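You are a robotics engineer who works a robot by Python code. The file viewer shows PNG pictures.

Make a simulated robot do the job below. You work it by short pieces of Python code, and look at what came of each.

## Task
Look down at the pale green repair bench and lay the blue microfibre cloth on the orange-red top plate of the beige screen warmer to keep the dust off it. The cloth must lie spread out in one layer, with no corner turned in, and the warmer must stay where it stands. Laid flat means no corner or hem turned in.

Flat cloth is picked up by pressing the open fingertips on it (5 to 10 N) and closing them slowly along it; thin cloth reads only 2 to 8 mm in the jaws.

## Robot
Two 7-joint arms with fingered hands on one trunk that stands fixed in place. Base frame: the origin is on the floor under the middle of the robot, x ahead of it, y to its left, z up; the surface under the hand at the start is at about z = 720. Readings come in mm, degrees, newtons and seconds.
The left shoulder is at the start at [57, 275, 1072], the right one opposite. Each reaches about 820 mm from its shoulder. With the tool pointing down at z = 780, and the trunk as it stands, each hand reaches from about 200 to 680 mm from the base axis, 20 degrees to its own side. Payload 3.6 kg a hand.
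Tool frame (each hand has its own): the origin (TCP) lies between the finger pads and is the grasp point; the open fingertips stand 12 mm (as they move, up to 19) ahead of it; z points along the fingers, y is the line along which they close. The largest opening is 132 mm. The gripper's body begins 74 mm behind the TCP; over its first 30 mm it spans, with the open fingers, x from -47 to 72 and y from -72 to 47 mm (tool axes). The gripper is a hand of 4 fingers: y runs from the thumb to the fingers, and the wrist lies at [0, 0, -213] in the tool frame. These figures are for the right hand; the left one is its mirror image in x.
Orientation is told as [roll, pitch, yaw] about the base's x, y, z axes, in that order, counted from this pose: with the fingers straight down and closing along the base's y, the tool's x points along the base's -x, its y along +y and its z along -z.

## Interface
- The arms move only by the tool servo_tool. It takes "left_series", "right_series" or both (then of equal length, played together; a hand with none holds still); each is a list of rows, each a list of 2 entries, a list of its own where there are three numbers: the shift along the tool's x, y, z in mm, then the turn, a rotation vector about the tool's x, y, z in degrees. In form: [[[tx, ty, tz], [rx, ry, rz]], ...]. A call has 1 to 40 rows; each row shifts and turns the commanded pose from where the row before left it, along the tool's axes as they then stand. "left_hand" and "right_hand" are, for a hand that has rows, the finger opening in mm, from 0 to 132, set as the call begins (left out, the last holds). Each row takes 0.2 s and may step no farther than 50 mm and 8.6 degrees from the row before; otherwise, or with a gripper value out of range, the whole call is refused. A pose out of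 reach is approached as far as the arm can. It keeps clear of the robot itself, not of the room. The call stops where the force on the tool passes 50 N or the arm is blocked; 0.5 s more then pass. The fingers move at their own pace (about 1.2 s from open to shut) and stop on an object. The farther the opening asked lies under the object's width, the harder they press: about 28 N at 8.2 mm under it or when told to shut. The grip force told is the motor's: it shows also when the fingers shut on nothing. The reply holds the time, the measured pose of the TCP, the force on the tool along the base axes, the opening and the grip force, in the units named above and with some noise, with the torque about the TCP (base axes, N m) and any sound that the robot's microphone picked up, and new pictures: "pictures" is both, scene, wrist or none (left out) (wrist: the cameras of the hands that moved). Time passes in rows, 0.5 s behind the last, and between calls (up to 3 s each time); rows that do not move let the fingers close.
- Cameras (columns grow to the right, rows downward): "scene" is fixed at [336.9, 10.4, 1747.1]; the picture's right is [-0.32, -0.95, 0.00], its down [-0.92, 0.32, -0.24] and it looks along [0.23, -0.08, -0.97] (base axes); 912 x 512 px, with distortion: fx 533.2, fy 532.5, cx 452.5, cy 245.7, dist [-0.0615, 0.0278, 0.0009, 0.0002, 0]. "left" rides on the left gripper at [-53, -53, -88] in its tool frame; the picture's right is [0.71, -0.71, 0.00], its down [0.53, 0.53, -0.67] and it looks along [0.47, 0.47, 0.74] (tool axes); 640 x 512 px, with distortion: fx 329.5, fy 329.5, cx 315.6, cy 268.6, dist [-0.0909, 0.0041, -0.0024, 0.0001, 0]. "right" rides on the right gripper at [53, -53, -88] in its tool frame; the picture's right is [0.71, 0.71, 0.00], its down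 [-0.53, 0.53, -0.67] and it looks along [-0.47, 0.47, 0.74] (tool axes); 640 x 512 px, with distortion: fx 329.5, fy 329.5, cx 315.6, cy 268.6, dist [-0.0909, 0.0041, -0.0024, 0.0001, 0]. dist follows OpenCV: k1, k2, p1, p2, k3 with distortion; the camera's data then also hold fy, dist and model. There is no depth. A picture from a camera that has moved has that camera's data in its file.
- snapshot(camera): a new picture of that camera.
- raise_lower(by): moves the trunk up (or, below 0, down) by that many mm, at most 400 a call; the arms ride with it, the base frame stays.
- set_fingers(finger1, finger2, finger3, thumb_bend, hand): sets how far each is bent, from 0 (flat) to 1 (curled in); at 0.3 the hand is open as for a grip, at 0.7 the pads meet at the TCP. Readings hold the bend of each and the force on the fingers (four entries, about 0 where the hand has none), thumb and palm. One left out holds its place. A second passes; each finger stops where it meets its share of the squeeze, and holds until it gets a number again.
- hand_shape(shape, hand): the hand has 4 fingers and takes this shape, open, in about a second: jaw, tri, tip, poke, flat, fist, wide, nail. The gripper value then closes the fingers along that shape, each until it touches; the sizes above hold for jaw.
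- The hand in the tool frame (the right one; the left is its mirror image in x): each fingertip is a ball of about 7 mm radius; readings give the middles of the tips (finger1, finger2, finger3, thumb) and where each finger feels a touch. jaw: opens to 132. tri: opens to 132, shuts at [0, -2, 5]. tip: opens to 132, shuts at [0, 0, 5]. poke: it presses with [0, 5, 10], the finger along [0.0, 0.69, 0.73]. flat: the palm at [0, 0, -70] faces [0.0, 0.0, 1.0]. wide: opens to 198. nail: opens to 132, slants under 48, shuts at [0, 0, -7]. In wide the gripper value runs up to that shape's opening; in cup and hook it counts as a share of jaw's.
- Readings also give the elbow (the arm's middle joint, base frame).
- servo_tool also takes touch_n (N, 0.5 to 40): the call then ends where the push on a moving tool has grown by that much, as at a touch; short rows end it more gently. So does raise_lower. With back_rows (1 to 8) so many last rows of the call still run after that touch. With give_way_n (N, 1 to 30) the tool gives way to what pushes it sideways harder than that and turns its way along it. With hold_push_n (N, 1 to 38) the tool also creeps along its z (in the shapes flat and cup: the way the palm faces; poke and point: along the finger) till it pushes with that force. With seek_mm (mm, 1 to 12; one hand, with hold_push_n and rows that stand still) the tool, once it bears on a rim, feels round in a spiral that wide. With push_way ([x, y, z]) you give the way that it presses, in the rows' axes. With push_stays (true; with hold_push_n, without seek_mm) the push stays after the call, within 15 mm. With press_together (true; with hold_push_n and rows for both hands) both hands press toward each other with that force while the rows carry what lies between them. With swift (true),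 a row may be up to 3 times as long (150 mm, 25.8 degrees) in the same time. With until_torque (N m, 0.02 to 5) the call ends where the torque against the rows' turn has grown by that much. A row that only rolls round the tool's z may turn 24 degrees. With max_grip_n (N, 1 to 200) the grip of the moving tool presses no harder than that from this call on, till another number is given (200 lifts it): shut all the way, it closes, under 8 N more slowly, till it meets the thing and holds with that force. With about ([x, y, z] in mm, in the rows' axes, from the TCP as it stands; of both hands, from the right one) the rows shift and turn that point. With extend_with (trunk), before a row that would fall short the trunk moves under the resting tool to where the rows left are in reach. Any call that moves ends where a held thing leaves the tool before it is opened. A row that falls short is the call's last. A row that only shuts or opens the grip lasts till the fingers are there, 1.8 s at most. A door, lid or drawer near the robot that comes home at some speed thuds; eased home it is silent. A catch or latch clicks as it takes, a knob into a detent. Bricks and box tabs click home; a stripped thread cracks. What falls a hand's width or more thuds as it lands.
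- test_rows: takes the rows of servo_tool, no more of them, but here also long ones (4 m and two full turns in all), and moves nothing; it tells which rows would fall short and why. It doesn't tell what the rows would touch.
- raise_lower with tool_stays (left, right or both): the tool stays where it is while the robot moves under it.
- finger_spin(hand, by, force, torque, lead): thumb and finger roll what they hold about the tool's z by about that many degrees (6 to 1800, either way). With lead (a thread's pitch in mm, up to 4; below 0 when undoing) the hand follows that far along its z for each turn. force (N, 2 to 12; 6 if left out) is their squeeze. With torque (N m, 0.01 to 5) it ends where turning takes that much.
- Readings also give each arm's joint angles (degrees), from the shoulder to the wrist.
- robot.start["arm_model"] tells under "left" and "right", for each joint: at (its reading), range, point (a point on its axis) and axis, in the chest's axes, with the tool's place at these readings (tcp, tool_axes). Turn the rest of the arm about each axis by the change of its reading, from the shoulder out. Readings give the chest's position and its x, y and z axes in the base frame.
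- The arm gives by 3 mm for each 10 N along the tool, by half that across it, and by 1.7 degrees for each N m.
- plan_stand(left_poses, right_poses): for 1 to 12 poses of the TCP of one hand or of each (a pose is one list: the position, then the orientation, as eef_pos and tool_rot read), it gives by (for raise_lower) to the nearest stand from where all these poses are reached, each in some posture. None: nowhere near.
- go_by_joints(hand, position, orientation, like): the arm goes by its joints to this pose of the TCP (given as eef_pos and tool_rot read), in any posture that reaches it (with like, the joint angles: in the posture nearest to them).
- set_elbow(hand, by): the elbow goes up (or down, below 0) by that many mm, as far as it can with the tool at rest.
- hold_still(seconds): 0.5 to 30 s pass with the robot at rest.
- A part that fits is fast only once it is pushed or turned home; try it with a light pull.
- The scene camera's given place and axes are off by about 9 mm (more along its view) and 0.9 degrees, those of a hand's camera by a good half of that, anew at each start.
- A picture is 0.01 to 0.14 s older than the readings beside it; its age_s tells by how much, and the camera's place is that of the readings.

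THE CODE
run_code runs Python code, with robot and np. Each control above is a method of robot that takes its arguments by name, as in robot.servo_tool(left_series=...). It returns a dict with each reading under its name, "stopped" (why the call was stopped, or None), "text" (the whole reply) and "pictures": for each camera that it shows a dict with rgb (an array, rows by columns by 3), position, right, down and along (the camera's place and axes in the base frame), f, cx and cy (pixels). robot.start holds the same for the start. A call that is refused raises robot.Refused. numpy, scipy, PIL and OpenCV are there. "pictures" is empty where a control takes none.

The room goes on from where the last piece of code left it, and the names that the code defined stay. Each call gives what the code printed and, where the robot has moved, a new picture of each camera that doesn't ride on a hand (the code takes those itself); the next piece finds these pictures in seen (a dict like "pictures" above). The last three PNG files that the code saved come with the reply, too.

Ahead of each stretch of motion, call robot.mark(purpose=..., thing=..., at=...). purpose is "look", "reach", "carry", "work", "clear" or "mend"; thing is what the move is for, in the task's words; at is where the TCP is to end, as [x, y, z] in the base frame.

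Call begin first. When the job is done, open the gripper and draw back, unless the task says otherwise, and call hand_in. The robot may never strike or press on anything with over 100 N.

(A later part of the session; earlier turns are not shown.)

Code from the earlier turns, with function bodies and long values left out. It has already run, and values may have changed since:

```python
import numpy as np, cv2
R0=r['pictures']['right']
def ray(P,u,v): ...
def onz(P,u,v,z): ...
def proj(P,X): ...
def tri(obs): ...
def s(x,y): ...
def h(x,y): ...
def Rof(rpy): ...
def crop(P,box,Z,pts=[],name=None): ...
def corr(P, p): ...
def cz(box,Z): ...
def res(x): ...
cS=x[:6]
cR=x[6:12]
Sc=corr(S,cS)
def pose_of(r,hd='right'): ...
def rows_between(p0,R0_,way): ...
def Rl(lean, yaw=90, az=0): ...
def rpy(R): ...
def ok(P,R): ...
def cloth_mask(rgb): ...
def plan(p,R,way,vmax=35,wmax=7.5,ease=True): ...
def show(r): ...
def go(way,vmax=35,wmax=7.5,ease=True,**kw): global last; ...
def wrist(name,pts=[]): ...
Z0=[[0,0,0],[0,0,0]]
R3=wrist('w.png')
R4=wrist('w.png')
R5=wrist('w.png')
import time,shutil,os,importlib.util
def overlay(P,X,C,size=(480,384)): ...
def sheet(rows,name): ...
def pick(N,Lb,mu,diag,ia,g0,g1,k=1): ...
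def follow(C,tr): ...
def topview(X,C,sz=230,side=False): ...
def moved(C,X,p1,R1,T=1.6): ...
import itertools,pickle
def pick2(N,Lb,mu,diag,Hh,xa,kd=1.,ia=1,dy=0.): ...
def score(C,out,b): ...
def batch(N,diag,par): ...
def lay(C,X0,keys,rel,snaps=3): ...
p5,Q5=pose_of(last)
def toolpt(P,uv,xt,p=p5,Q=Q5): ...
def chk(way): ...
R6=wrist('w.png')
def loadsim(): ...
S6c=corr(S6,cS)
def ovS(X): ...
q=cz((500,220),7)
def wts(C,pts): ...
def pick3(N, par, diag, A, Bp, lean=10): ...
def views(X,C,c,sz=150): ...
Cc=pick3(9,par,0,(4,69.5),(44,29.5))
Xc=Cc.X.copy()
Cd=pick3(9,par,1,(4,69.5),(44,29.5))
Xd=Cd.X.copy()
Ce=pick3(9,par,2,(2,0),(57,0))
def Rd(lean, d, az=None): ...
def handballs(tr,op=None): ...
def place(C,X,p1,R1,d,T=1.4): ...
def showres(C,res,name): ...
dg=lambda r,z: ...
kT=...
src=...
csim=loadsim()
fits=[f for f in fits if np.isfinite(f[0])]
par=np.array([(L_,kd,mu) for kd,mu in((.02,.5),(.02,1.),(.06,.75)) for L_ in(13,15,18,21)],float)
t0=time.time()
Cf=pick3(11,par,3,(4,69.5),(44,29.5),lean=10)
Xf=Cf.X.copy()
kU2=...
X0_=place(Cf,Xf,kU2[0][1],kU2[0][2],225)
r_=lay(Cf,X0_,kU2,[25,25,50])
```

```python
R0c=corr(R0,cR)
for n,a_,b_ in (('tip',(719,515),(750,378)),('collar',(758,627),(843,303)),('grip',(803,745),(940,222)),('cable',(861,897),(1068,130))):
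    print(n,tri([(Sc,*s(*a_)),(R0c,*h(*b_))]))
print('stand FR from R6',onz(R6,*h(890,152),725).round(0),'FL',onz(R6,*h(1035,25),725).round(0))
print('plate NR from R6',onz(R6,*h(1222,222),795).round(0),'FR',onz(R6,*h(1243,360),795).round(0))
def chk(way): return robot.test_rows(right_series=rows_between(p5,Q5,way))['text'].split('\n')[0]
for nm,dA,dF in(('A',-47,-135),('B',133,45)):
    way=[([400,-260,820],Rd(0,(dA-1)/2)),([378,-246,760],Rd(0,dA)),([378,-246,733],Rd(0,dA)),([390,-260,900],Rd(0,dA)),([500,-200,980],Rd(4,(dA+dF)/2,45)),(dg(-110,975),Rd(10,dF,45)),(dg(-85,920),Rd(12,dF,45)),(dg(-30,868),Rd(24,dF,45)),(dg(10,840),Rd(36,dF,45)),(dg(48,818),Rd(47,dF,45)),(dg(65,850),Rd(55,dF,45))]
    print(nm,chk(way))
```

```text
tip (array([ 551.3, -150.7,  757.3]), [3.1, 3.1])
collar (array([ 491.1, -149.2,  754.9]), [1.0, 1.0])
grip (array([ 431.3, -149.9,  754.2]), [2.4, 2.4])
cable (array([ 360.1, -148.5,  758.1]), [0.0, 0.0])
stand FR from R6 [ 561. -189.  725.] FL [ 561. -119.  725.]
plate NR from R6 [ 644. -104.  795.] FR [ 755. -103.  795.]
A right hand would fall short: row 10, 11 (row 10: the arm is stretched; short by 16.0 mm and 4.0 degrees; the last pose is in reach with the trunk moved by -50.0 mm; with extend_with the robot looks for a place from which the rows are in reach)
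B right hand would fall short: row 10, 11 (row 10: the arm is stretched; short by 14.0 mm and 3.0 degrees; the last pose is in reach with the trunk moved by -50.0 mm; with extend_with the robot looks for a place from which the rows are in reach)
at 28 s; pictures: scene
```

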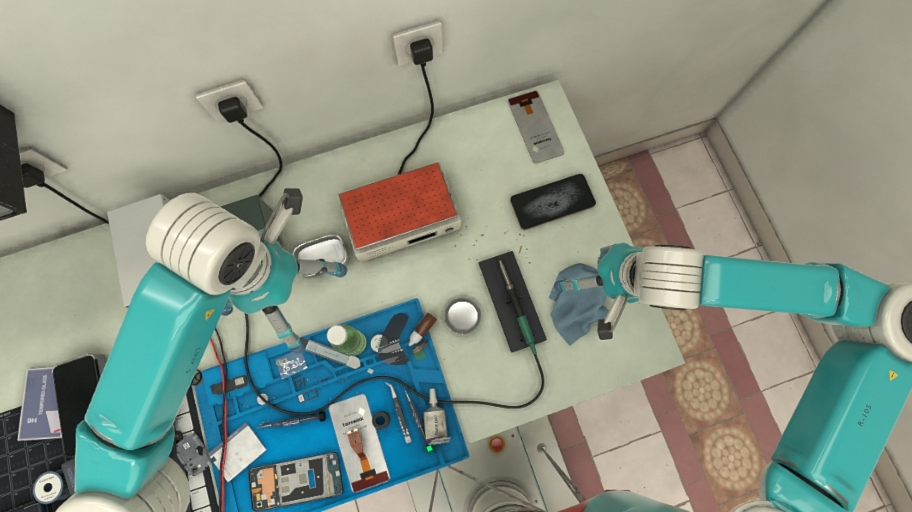

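```python
par=np.array([(L_,kd,mu) for kd,mu in((.02,.5),(.02,1.),(.06,.75)) for L_ in(13,15,18,21)],float)
t0=time.time()
Cg=pick3(11,par,3,(2,71.5),(32.5,24.5),lean=10); Xg=Cg.X.copy()
def pth(r,z,az=50,c=(701,-12)): return [c[0]+r*np.cos(np.radians(az)),c[1]+r*np.sin(np.radians(az)),z]
def KU(l0,l1,l2,az=50):
    return [(0,pth(-110,975,az),Rd(l0,180+az,az)),(.8,pth(-85,920,az),Rd(l1,180+az,az)),(1.6,pth(-30,868,az),Rd(l2,180+az,az)),(2.6,pth(45,818,az),Rd(47,180+az,az))]
def trial(C_,X_,K,d,rel=(20,25,50)):
    X0_=place(C_,X_,K[0][1],K[0][2],d); return [X0_]+lay(C_,X0_,K,list(rel))
rr=[trial(Cg,Xg,KU(*l),230) for l in((10,14,26),(20,24,32))]
print(time.time()-t0)
sheet([[topview(r[i][:,:,b],Cg,150) for b in range(12)] for r in rr for i in(1,2,3,4)],'a.png')
```

```text
218.74836111068726
at 28 s; pictures: a.png
```

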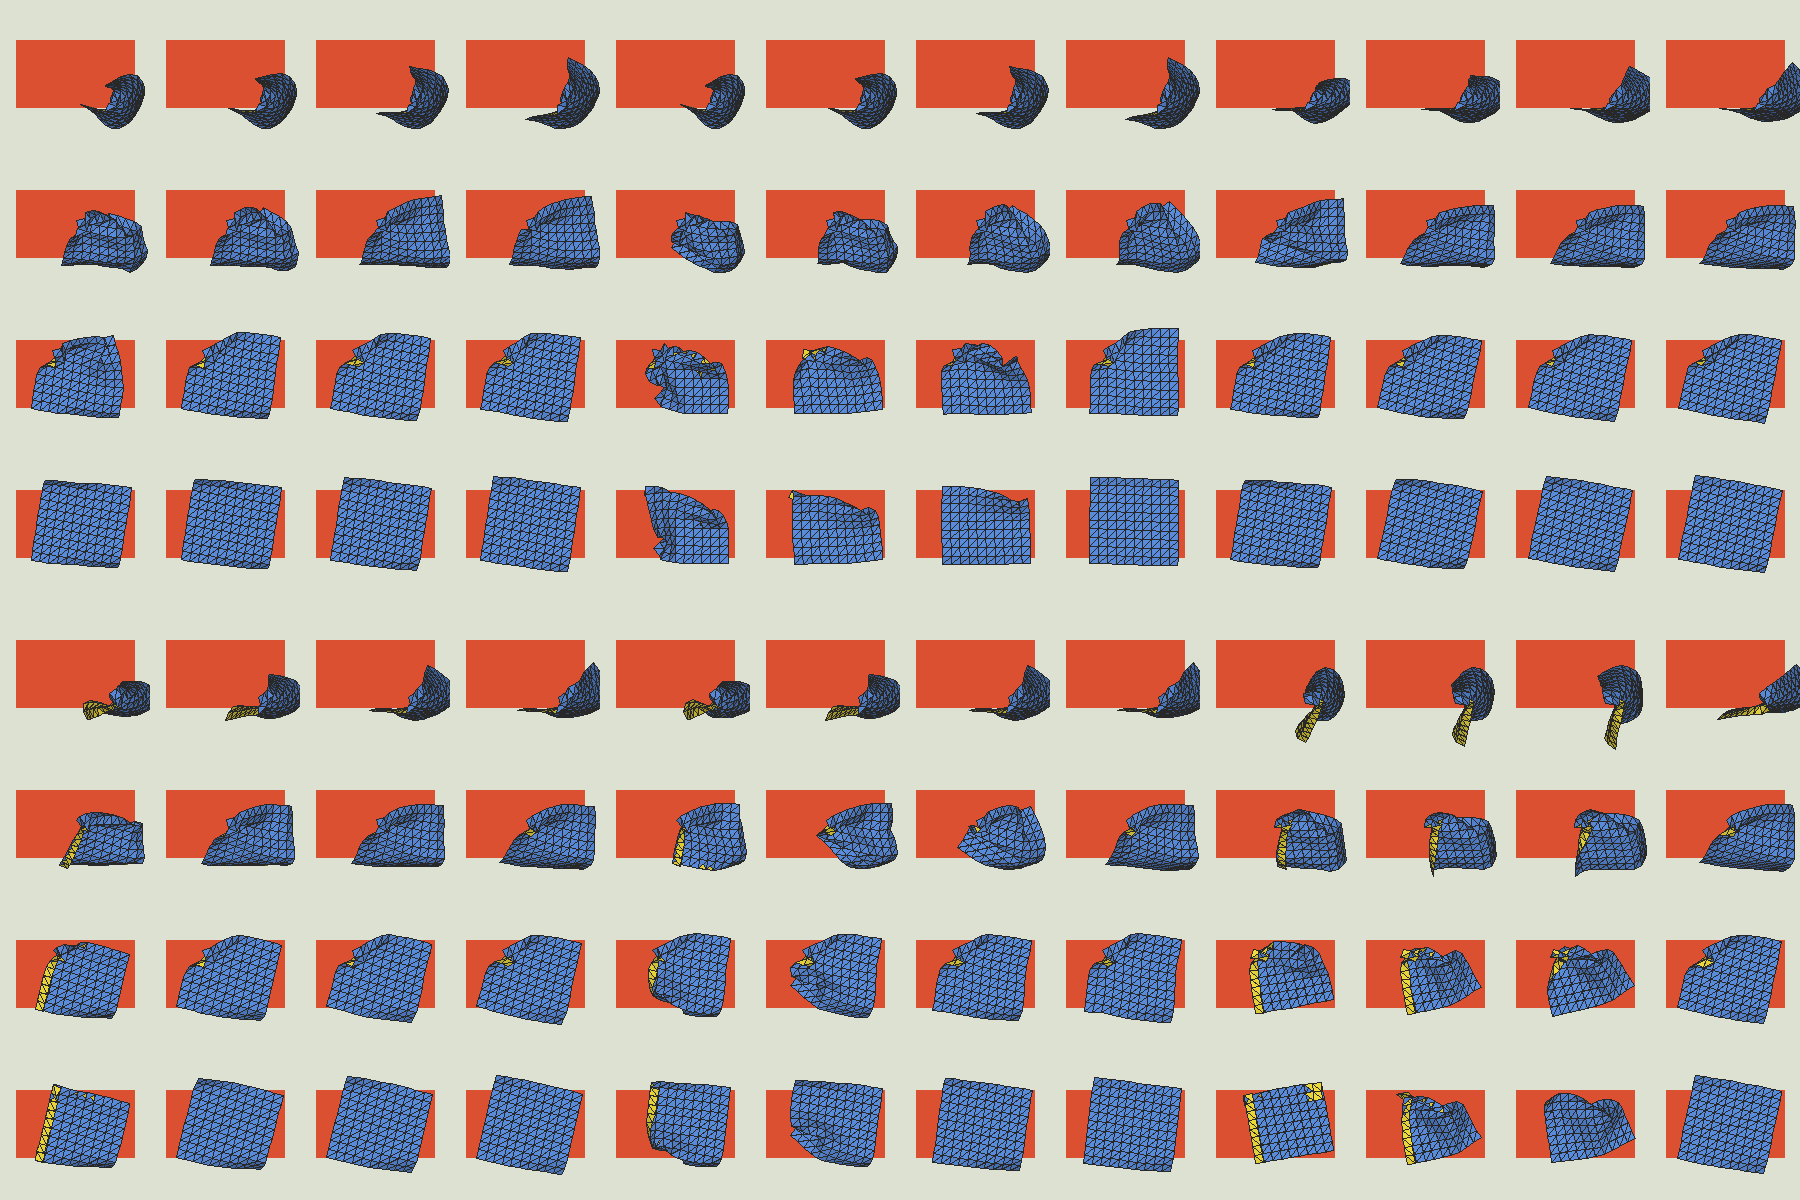

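```python
def KW(pts,az=55):
    return [(t,list(p),Rd(l,180+az,az)) for t,p,l in pts]
K1=KW([(0,(612,-140,975),5),(.7,(612,-140,880),5),(1.3,(645,-100,862),12),(2.1,(690,-40,845),28),(2.9,(733,24,818),47)])
K2=KW([(0,(605,-120,975),5),(.7,(605,-120,870),5),(1.3,(645,-85,840),12),(2.1,(690,-35,825),30),(2.9,(733,24,815),47)])
t0=time.time()
rr=[trial(Cg,Xg,K,235) for K in(K1,K2)]
print(time.time()-t0)
sheet([[topview(r[i][:,:,b],Cg,150) for b in range(12)] for r in rr for i in(1,2,3,4)],'a.png')
```

```text
188.09675407409668
at 28 s; pictures: a.png
```

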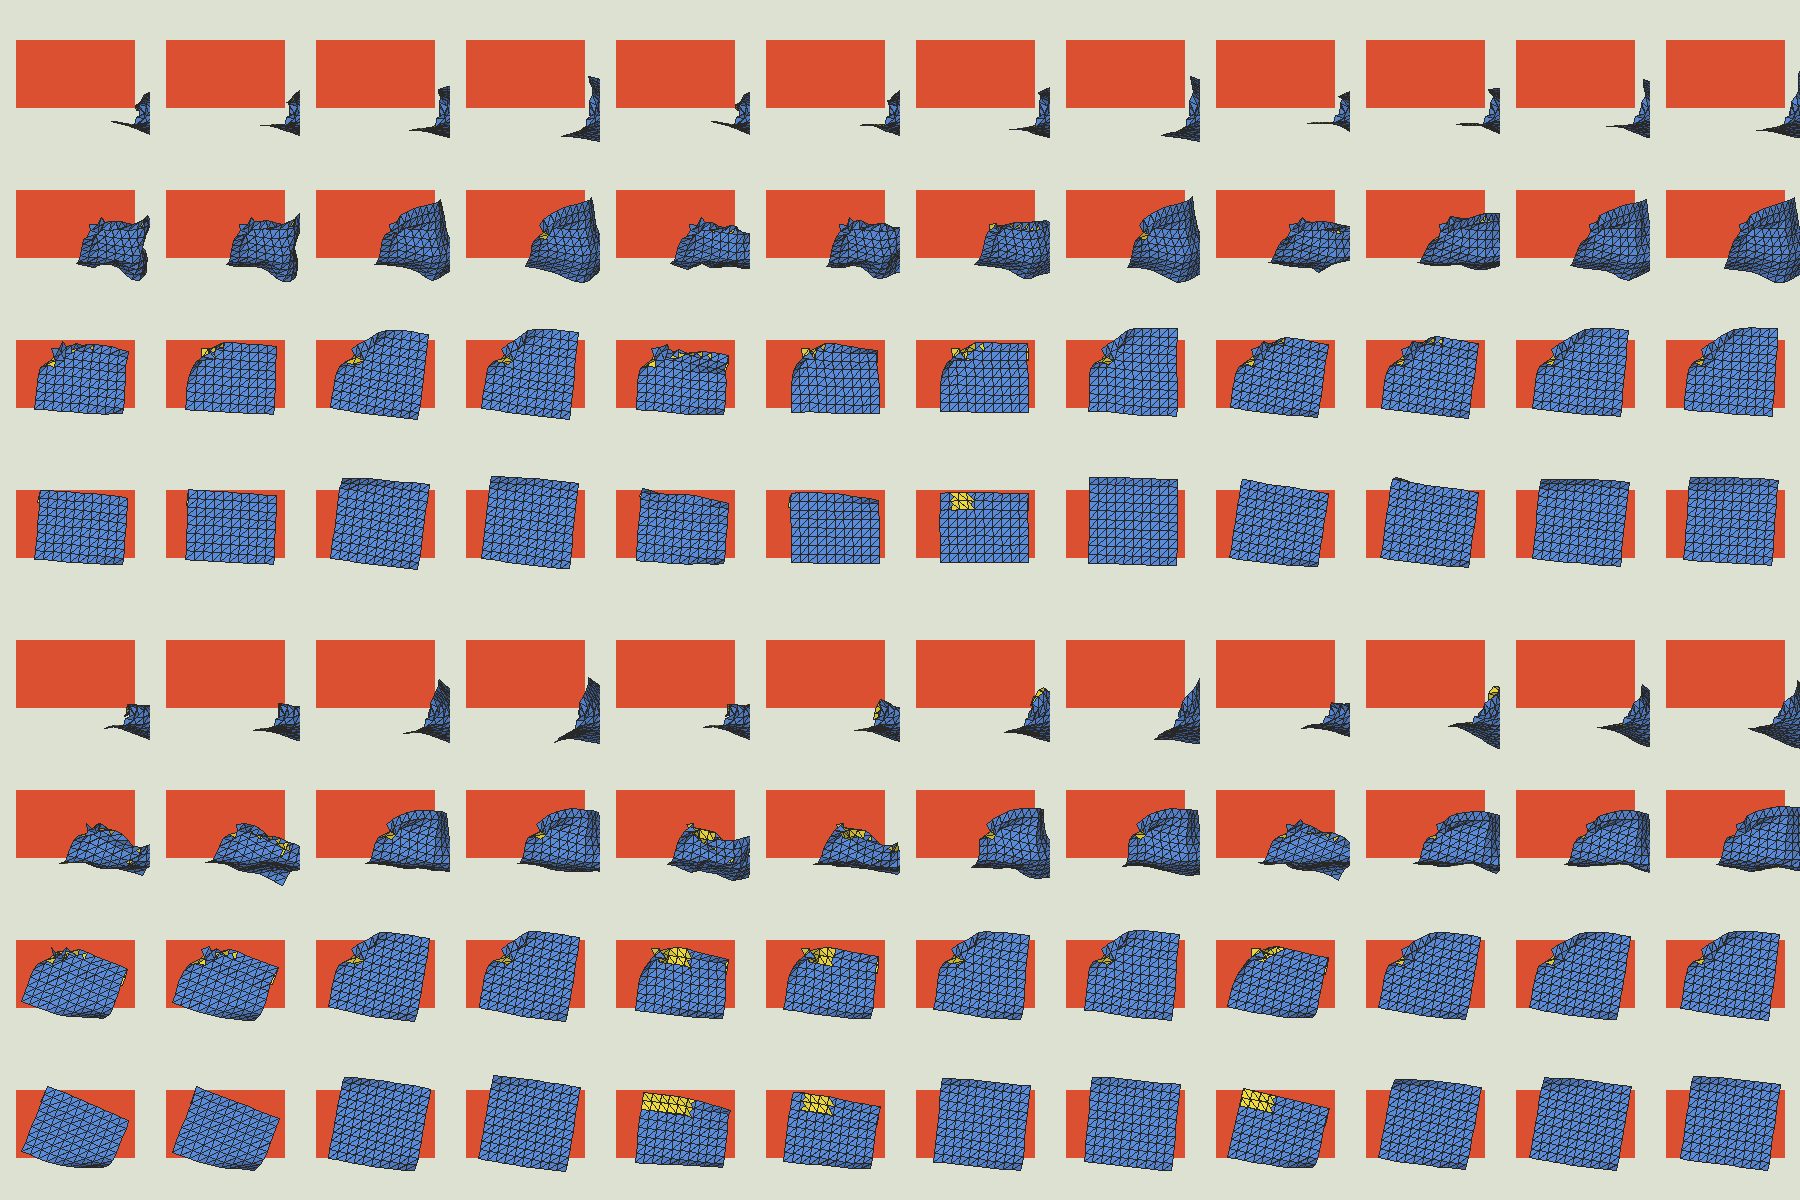

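```python
robot.mark(purpose='mend',thing='blue microfibre cloth',at=[376,-248,733])
last=robot.raise_lower(by=-100); show(last); print(last['left_eef_pos'],last['chest axes'])
go([([395,-258,795],Rd(4,-32)),([376,-248,768],Rd(0,-46))],vmax=22,wmax=7,right_hand=42)
R7=wrist('w.png')
crop(robot.snapshot(camera='scene')['pictures']['scene'],(500,220,660,380),7,[],'b.png')
```

```text
stopped None
time_s 30.1
right_eef_pos [439.7, -273.6, 825.8]
right_tool_rot [15.1, 0.1, -91.1]
right_wrist_force [-0.1, 0.2, 0.0]
right_grip_width 0.2
right_grip_force 7.1
right_fingertips [[74.7, 0.5, 4.4], [0.0, 5.2, 5.3], [-75.1, 0.0, 4.7], [-0.5, -2.7, 5.1]]
right_finger forces [0.0, 0.0, 0.1, 0.1, 0.0, 0.0]
right_joint angles [70.5, 73.0, -41.2, 127.5, 84.4, -97.9, 69.1]
chest position [34.0, 0.1, 953.7]
[529.6, 170.3, 995.7] [[0.9877, 0.0, -0.1561], [0.0, 1.0, 0.0001], [0.1561, -0.0001, 0.9877]]
9 rows
stopped None
time_s 32.3
right_eef_pos [374.7, -248.9, 766.5]
right_tool_rot [-0.2, -0.1, -135.7]
right_wrist_force [0.2, -0.6, 0.5]
right_grip_width 41.0
right_grip_force 0.1
right_fingertips [[95.0, 0.6, -8.7], [-0.2, 28.0, 4.8], [-96.1, 0.1, -10.2], [0.0, -27.5, 4.9]]
right_finger forces [0.0, 0.0, 0.1, 0.0, 0.0, 0.0]
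right_joint angles [69.1, 69.4, -49.3, 130.8, 91.6, -97.4, 121.3]
chest position [33.1, 0.3, 952.8]
at 32 s; pictures: scene, w.png, b.png
```

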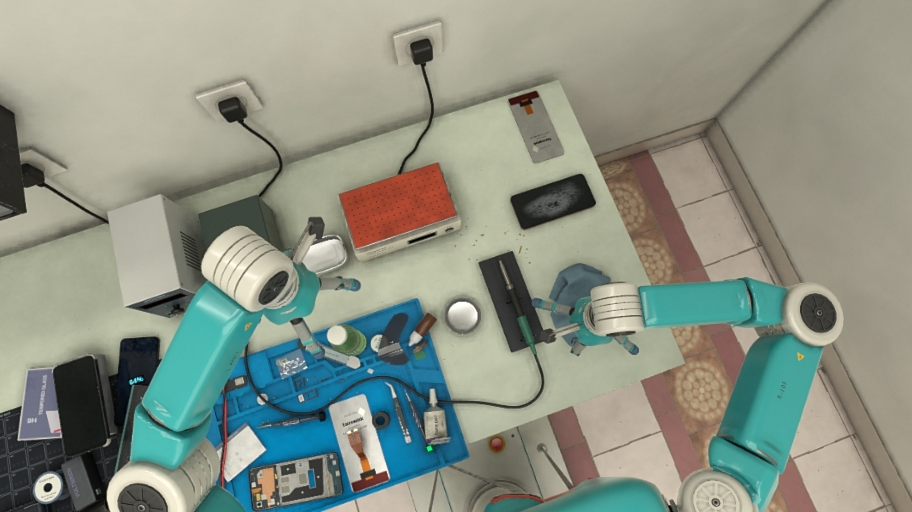

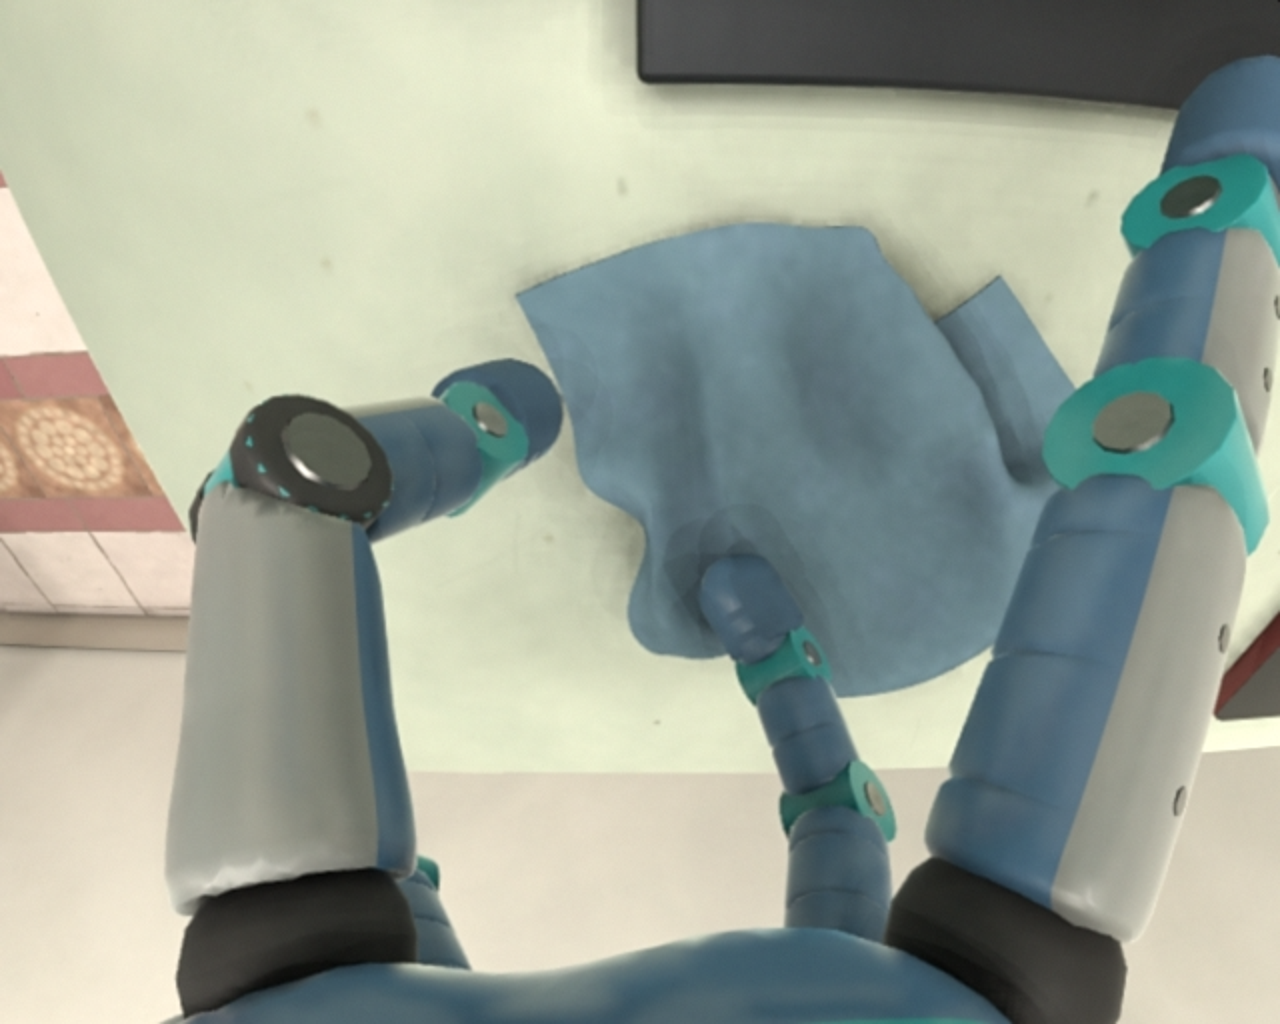

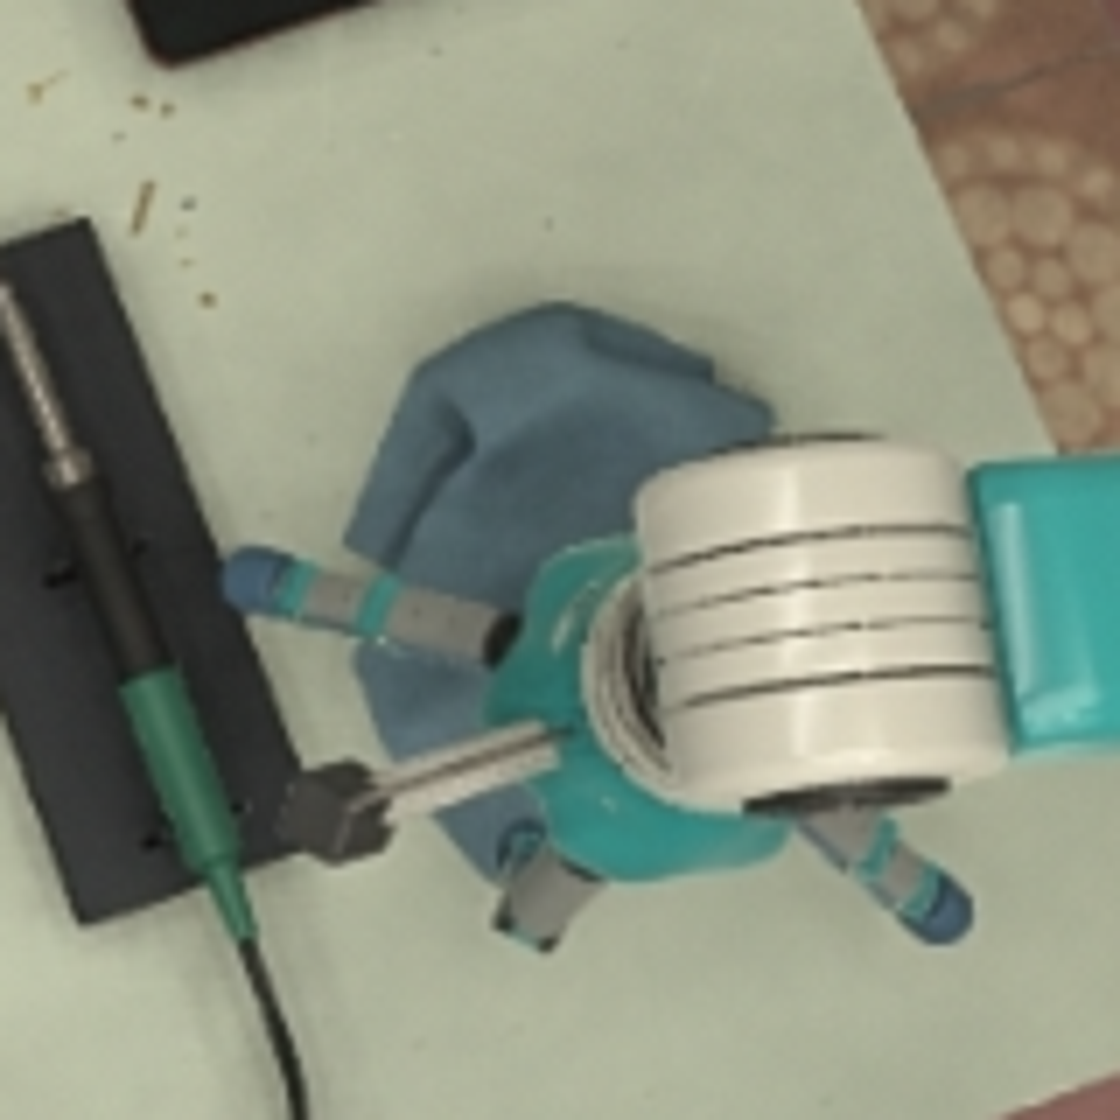

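```python
for n,p,z in (('NL',(516,295),721.5),('left edge',(630,250),721.5),('near edge',(562,395),721.5),('ruck',(585,480),724),('ruck2',(640,520),722),('ridge a',(730,260),727),('ridge b',(740,450),728),('stand NR',(645,80),725),('stand edge',(1170,106),725)):
    print(n,onz(R7,*h(*p),z).round(1))
print('NL tri',tri([(R7,*h(516,295)),(S6c,*q(490,880))]))
def land(c,d,op=41):
    e=np.array([np.cos(np.radians(d)),np.sin(np.radians(d))]); n=np.array([-e[1],e[0]]); c=np.array(c); r=op/2+7
    return [np.r_[c-e*r,722],np.r_[c+e*r,724],np.r_[c+n*97,745],np.r_[c+n*75,730]]
L_=land((377,-248),-44); print(np.round(L_))
A=np.mean([robot.snapshot(camera='right')['pictures']['right']['rgb'].astype(float) for _ in range(4)],0)
P=dict(R7); P['rgb']=np.clip((A-45)*2.2,0,255).astype(np.uint8)
crop(P,(220,80,560,370),4,proj(R7,L_),'a.png')
```

```text
NL [ 349.3 -225.   721.5]
left edge [ 372.2 -216.6  721.5]
near edge [ 356.7 -247.8  721.5]
ruck [ 360.7 -269.3  724. ]
ruck2 [ 373.7 -283.7  722. ]
ridge a [ 390.6 -216.7  727. ]
ridge b [ 396.1 -258.3  728. ]
stand NR [ 375.  -187.9  725. ]
stand edge [ 465.9 -188.1  725. ]
NL tri (array([ 353.4, -217.1,  742.3]), [0.2, 0.2])
[[ 357. -229.  722.]
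 [ 397. -267.  724.]
 [ 444. -178.  745.]
 [ 429. -194.  730.]]
at 32 s; pictures: a.png
```

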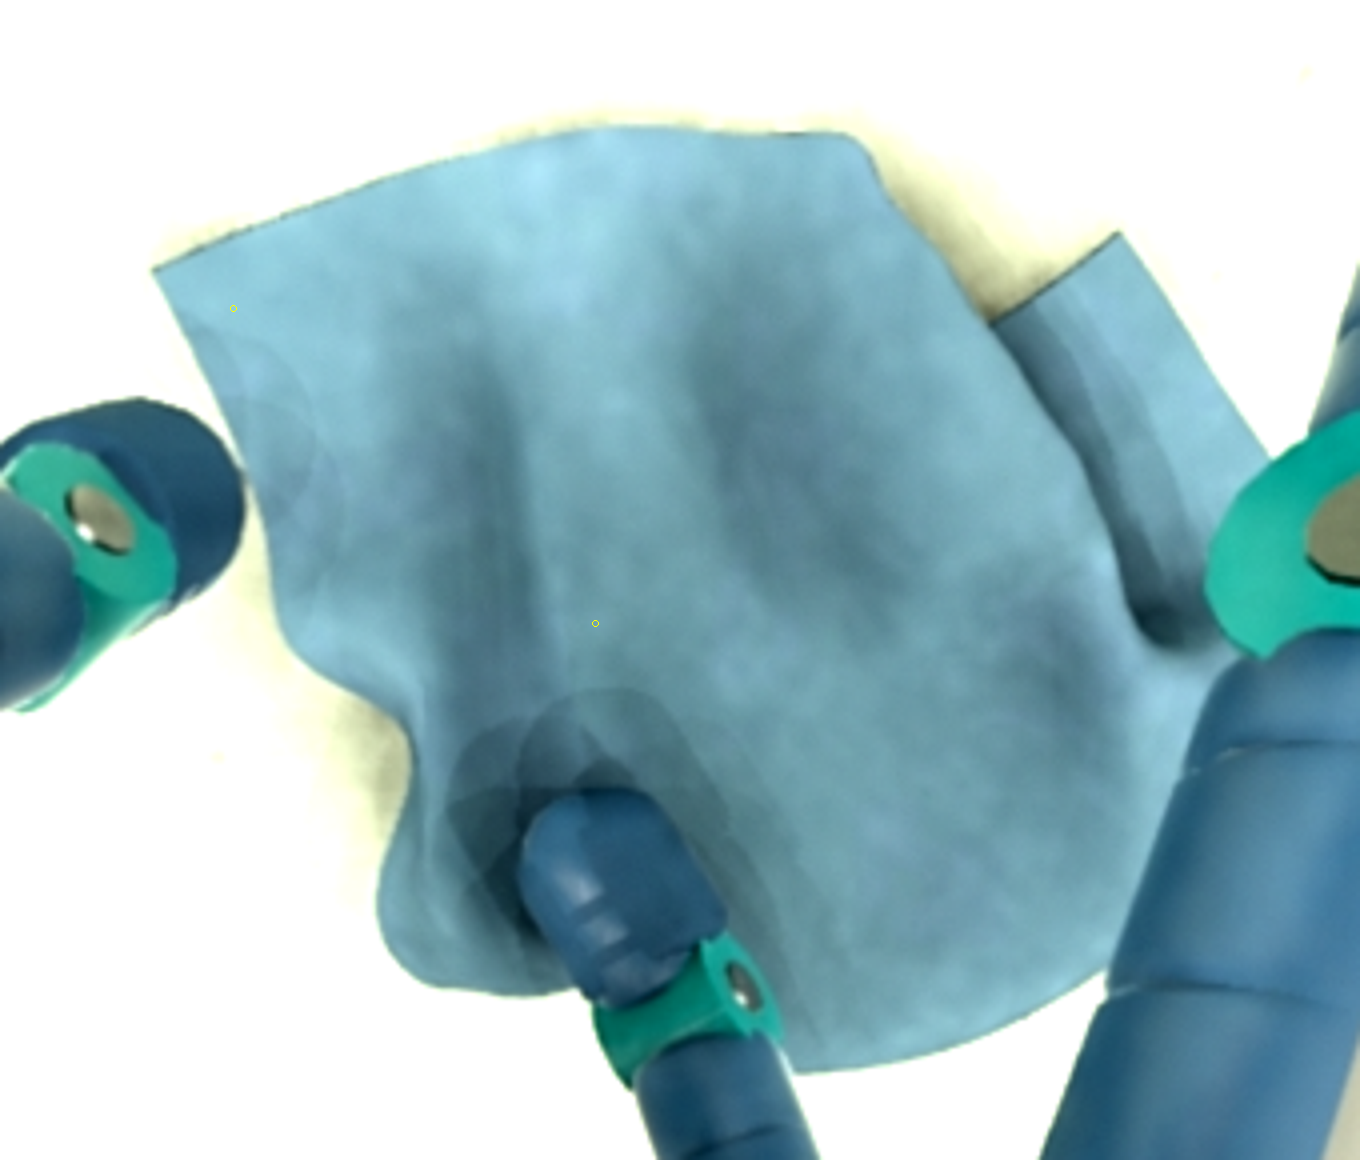

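```python
go([([374.8,-248.5,745],Rd(0,-45.5)),([374.8,-248.5,727],Rd(0,-45.5))],vmax=5,ease=False,touch_n=3)
assert last['right_eef_pos'][2]<739 and last['stopped']
last=robot.servo_tool(right_series=[Z0]*3,hold_push_n=7); show(last)
last=robot.servo_tool(right_series=[Z0]*10,right_hand=0,max_grip_n=7.5,hold_push_n=6.5,pictures='wrist'); show(last)
R8=corr(last['pictures']['right'],cR); crop(R8,(0,0,640,512),2,[],'a.png')
if last['right_grip_width']<9:
    go([([377,-251,765],Rd(0,-46))],vmax=8,max_grip_n=20,right_hand=0)
R9=wrist('w.png')
```

```text
8 rows
stopped stopped in row 8 (right hand): the force on the tool changed by as much as was asked; the commanded pose now lies on the row's line, as far along as the tool got
time_s 34.5
right_eef_pos [375.0, -247.6, 732.7]
right_tool_rot [0.0, 0.1, -135.7]
right_wrist_force [-1.1, 0.1, 2.7]
right_grip_width 41.5
right_grip_force 0.0
right_fingertips [[95.0, 0.6, -8.7], [-0.2, 28.0, 4.8], [-96.1, 0.1, -10.2], [0.0, -27.2, 5.1]]
right_finger forces [0.0, 0.0, 0.1, 0.0, 0.0, 0.0]
right_joint angles [65.4, 68.2, -51.9, 130.9, 85.6, -94.8, 120.8]
chest position [32.7, 0.3, 952.8]
stopped None
time_s 35.3
right_eef_pos [375.2, -247.8, 732.4]
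right_tool_rot [0.0, 0.2, -135.7]
right_wrist_force [0.8, 0.4, 5.6]
right_grip_width 42.3
right_grip_force 0.0
right_fingertips [[95.0, 0.6, -8.7], [-0.2, 27.3, 5.3], [-96.1, 0.1, -10.2], [0.0, -27.2, 5.1]]
right_finger forces [0.1, 0.0, 0.1, 0.0, 0.0, 0.0]
right_joint angles [65.3, 68.2, -51.9, 130.9, 85.6, -94.7, 120.6]
chest position [32.7, 0.5, 952.9]
stopped None
time_s 37.8
right_eef_pos [375.8, -248.1, 733.8]
right_tool_rot [0.3, 0.3, -135.7]
right_wrist_force [0.1, 1.5, 9.8]
right_grip_width 0.3
right_grip_force 7.4
right_fingertips [[90.4, 0.5, -4.7], [0.4, 7.7, 6.3], [-91.6, -0.6, -5.9], [-0.7, -6.4, 6.0]]
right_finger forces [0.0, 0.0, 0.1, 0.0, 0.0, 0.0]
right_joint angles [65.4, 68.2, -51.8, 130.9, 85.6, -94.8, 120.7]
chest position [33.0, 0.3, 953.6]
6 rows
stopped None
time_s 39.5
right_eef_pos [376.8, -251.7, 762.9]
right_tool_rot [-0.3, -0.2, -135.8]
right_wrist_force [-0.4, 0.2, -0.3]
right_grip_width 0.3
right_grip_force 19.5
right_fingertips [[77.3, -0.4, 3.6], [0.4, 7.7, 6.3], [-75.0, 0.1, 3.9], [-0.1, -5.2, 6.4]]
right_finger forces [0.0, 0.1, 0.0, 0.0, 0.0, 0.0]
right_joint angles [68.3, 69.6, -49.2, 130.3, 91.1, -97.2, 120.2]
chest position [33.5, -0.0, 953.5]
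at 40 s; pictures: scene, a.png, w.png
```

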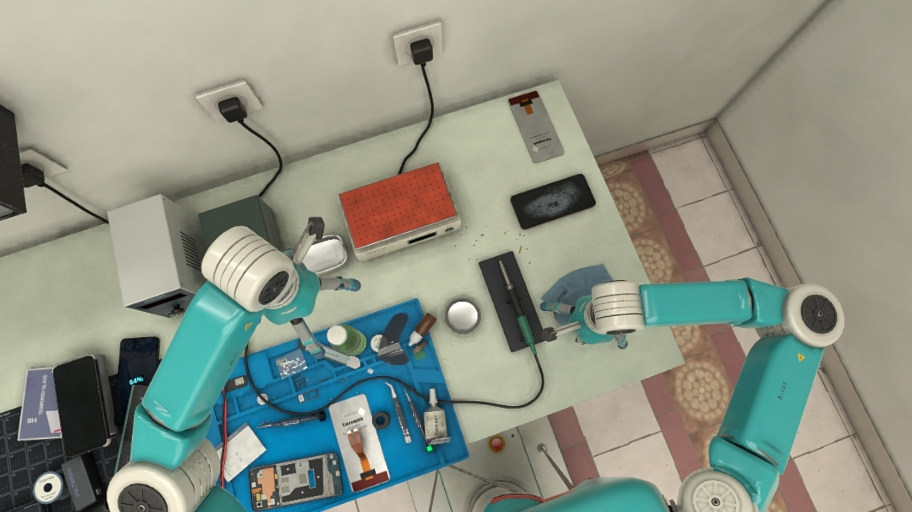

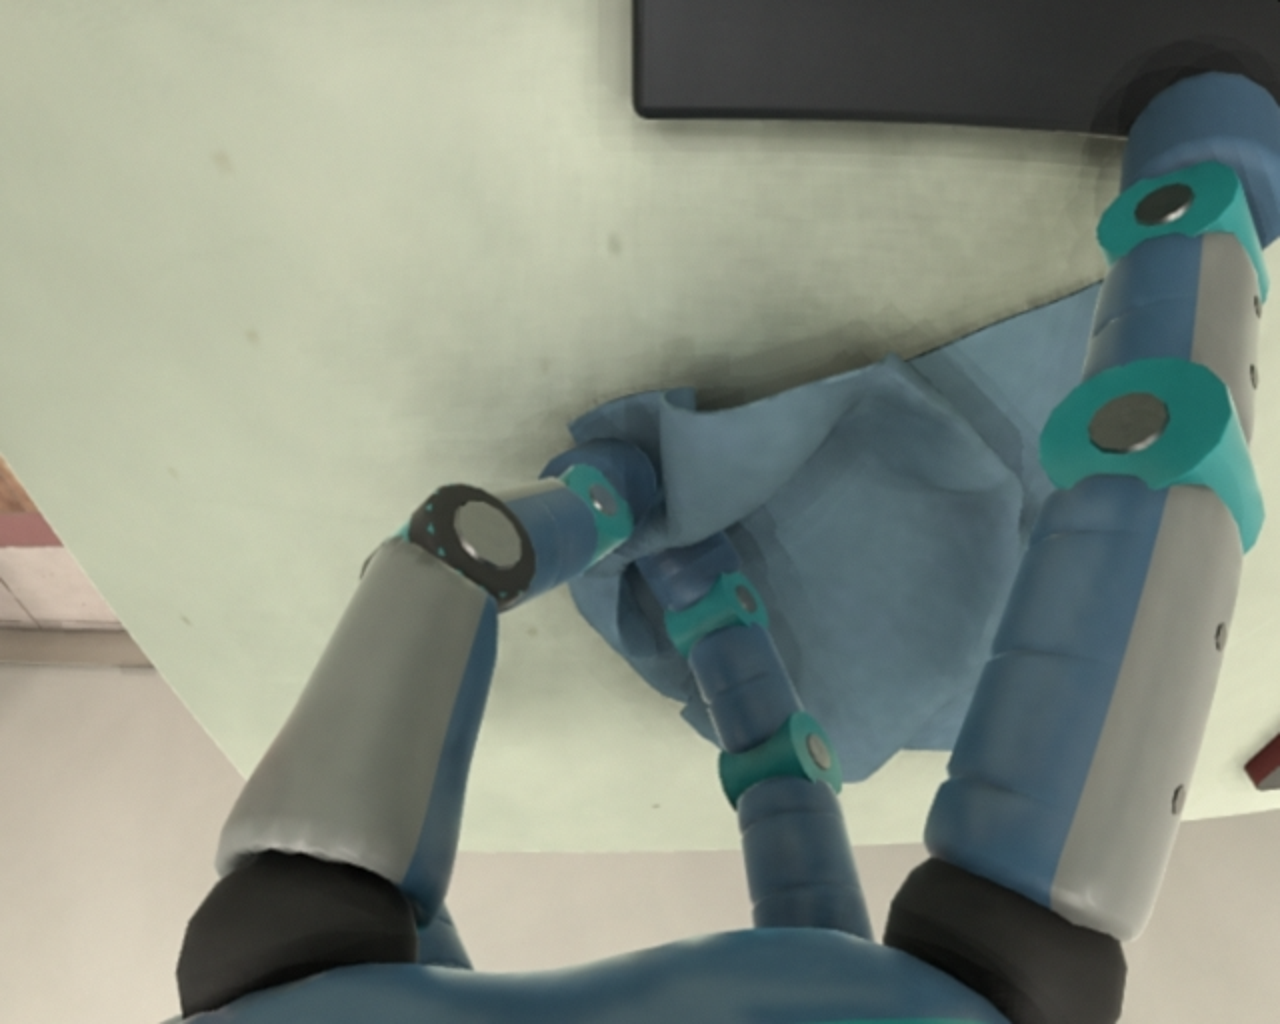

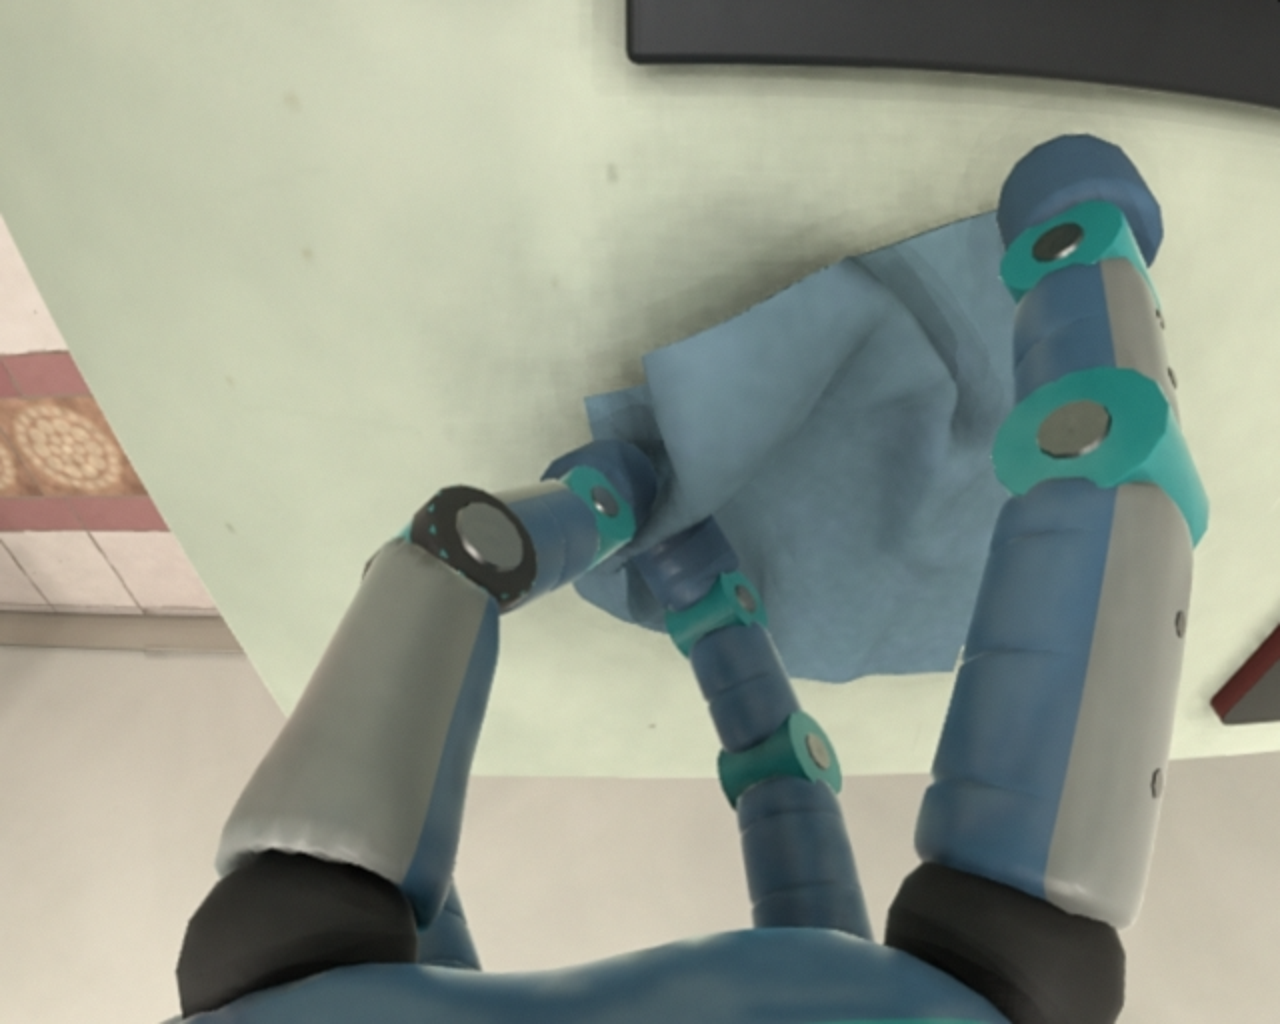

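```python
p5,Q5=pose_of(last)
carry=[([398,-268,860],Rd(0,-52)),([440,-262,945],Rd(0,-72)),([530,-205,975],Rd(2,-100,55)),([610,-142,970],Rd(6,-125,55))]
layw=[([612,-140,880],Rd(6,-125,55)),([645,-100,862],Rd(12,-125,55)),([690,-40,845],Rd(28,-125,55)),([733,24,818],Rd(47,-125,55))]
t=chk(carry+layw); print(t)
if 'row 4' in t.split('(')[0] or 'row 3' in t.split('(')[0]: carry=carry[:3]
go(carry,vmax=24,wmax=6)
R10=wrist('w.png')
S10=robot.snapshot(camera='scene')['pictures']['scene']
crop(S10,(400,130,600,330),5,[],'b.png')
```

```text
every row is in reach
20 rows
stopped None
time_s 43.9
right_eef_pos [608.8, -141.5, 969.1]
right_tool_rot [-6.3, 0.3, 145.0]
right_wrist_force [-0.1, 0.2, 0.2]
right_grip_width 0.3
right_grip_force 19.8
right_fingertips [[77.3, -0.4, 3.6], [0.5, 6.7, 6.0], [-75.2, 0.0, 4.8], [-0.1, -5.2, 6.4]]
right_finger forces [0.0, 0.0, 0.1, 0.0, 0.1, 0.0]
right_joint angles [118.7, 38.1, -79.4, 49.2, 109.3, -99.2, 164.0]
chest position [34.4, 0.3, 950.6]
at 45 s; pictures: scene, w.png, b.png
```

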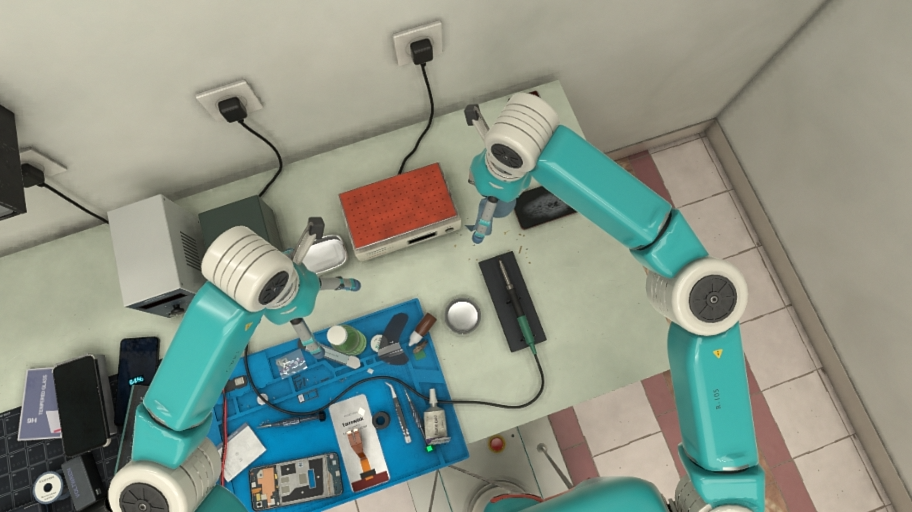

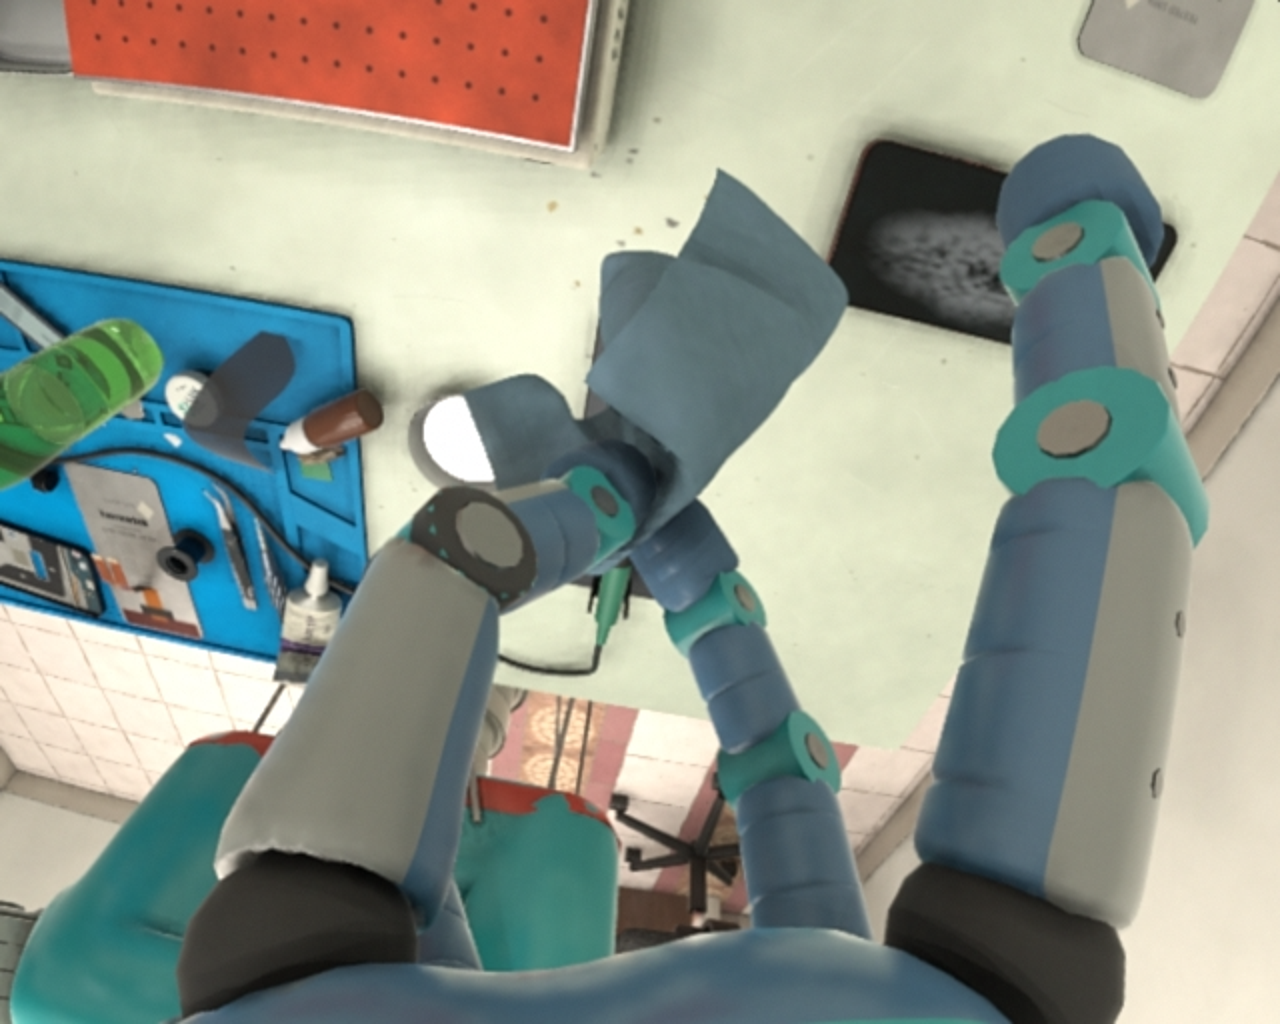

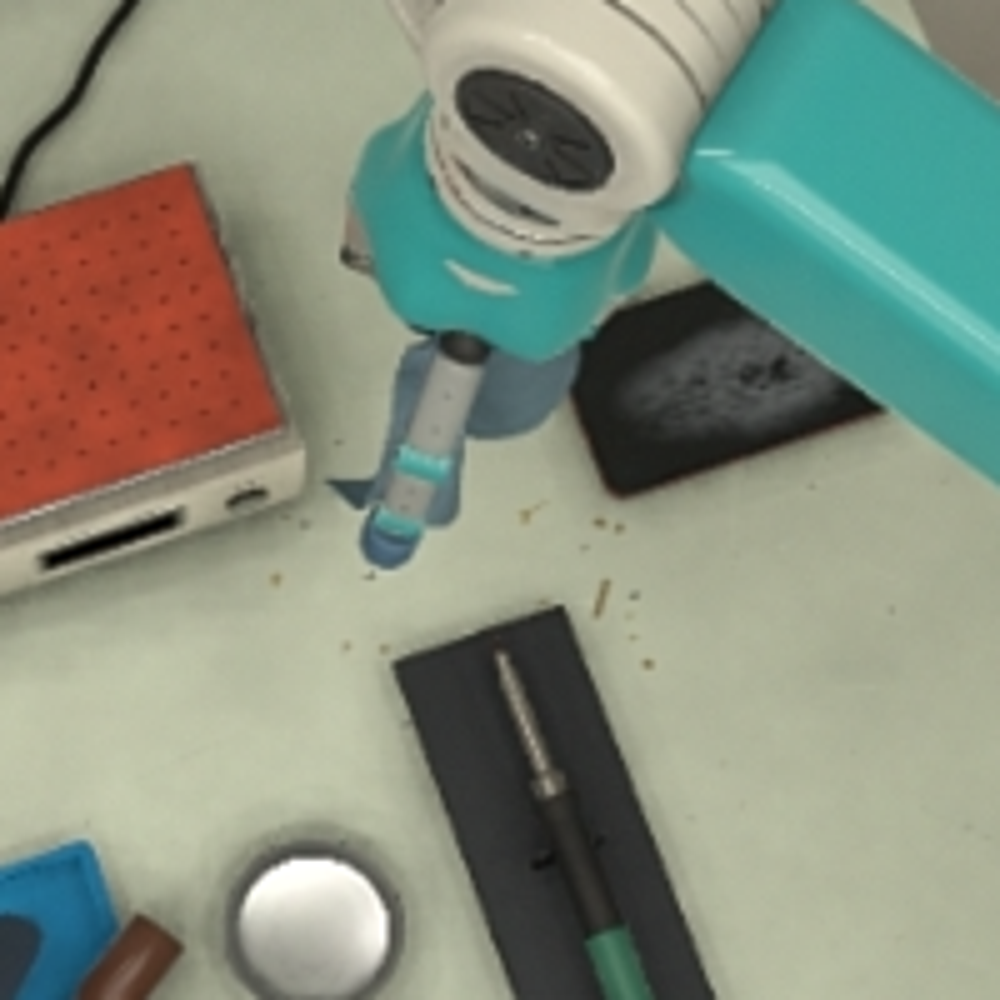

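```python
S10c=corr(S10,cS); q=cz((400,130),5)
for wp in ((465,395),(540,378),(495,485),(720,170),(605,258),(845,295)):
    print(wp,tri([(S10c,*q(330,482)),(R10,*h(*wp))]))
pT,QT=pose_of(last); pin=pT+QT@np.array([0,0,5.])
def atdist(P,uv,D):
    o,d=ray(P,*uv); bq=(o-pin)@d; t=-bq+np.sqrt(max(bq*bq-((o-pin)@(o-pin)-D*D),0)); return o+t*d
pts=[]
for wp,D in (((720,170),115),((465,395),115),((605,258),165),((845,295),110),((540,378),125),((587,380),25)):
    X=atdist(R10,h(*wp),D); print(wp,D,(X-pin).round(0)); pts.append(X)
P=dict(R10); P['rgb']=np.clip((R10['rgb'].astype(float)-25)*2.0,0,255).astype(np.uint8)
crop(P,(200,70,440,310),5,[],'a.png')
P=dict(S10); P['rgb']=np.clip(((S10['rgb'].astype(float)+seen['scene']['rgb'])/2-25)*1.7,0,255).astype(np.uint8)
crop(P,(450,170,530,250),13,proj(S10c,np.array(pts+[pin])),'b.png')
```

```text
(465, 395) (array([589.5, -93.4, 899. ]), [1.3, 1.3])
(540, 378) (array([ 592.3, -103.1,  880. ]), [6.6, 6.6])
(495, 485) (array([580.3, -99.2, 920.7]), [7.6, 7.6])
(720, 170) (array([ 637.9, -137.2,  721.2]), [21.1, 21.1])
(605, 258) (array([ 611.8, -111.8,  812. ]), [7.0, 7.0])
(845, 295) (array([ 615.7, -144.4,  864.9]), [47.7, 47.7])
(720, 170) 115 [  42.   -8. -107.]
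(465, 395) 115 [-34.  57. -94.]
(605, 258) 165 [  -3.   23. -163.]
(845, 295) 110 [ 19. -50. -96.]
(540, 378) 125 [ -34.   36. -115.]
(587, 380) 25 [ 15.  13. -14.]
at 45 s; pictures: a.png, b.png
```

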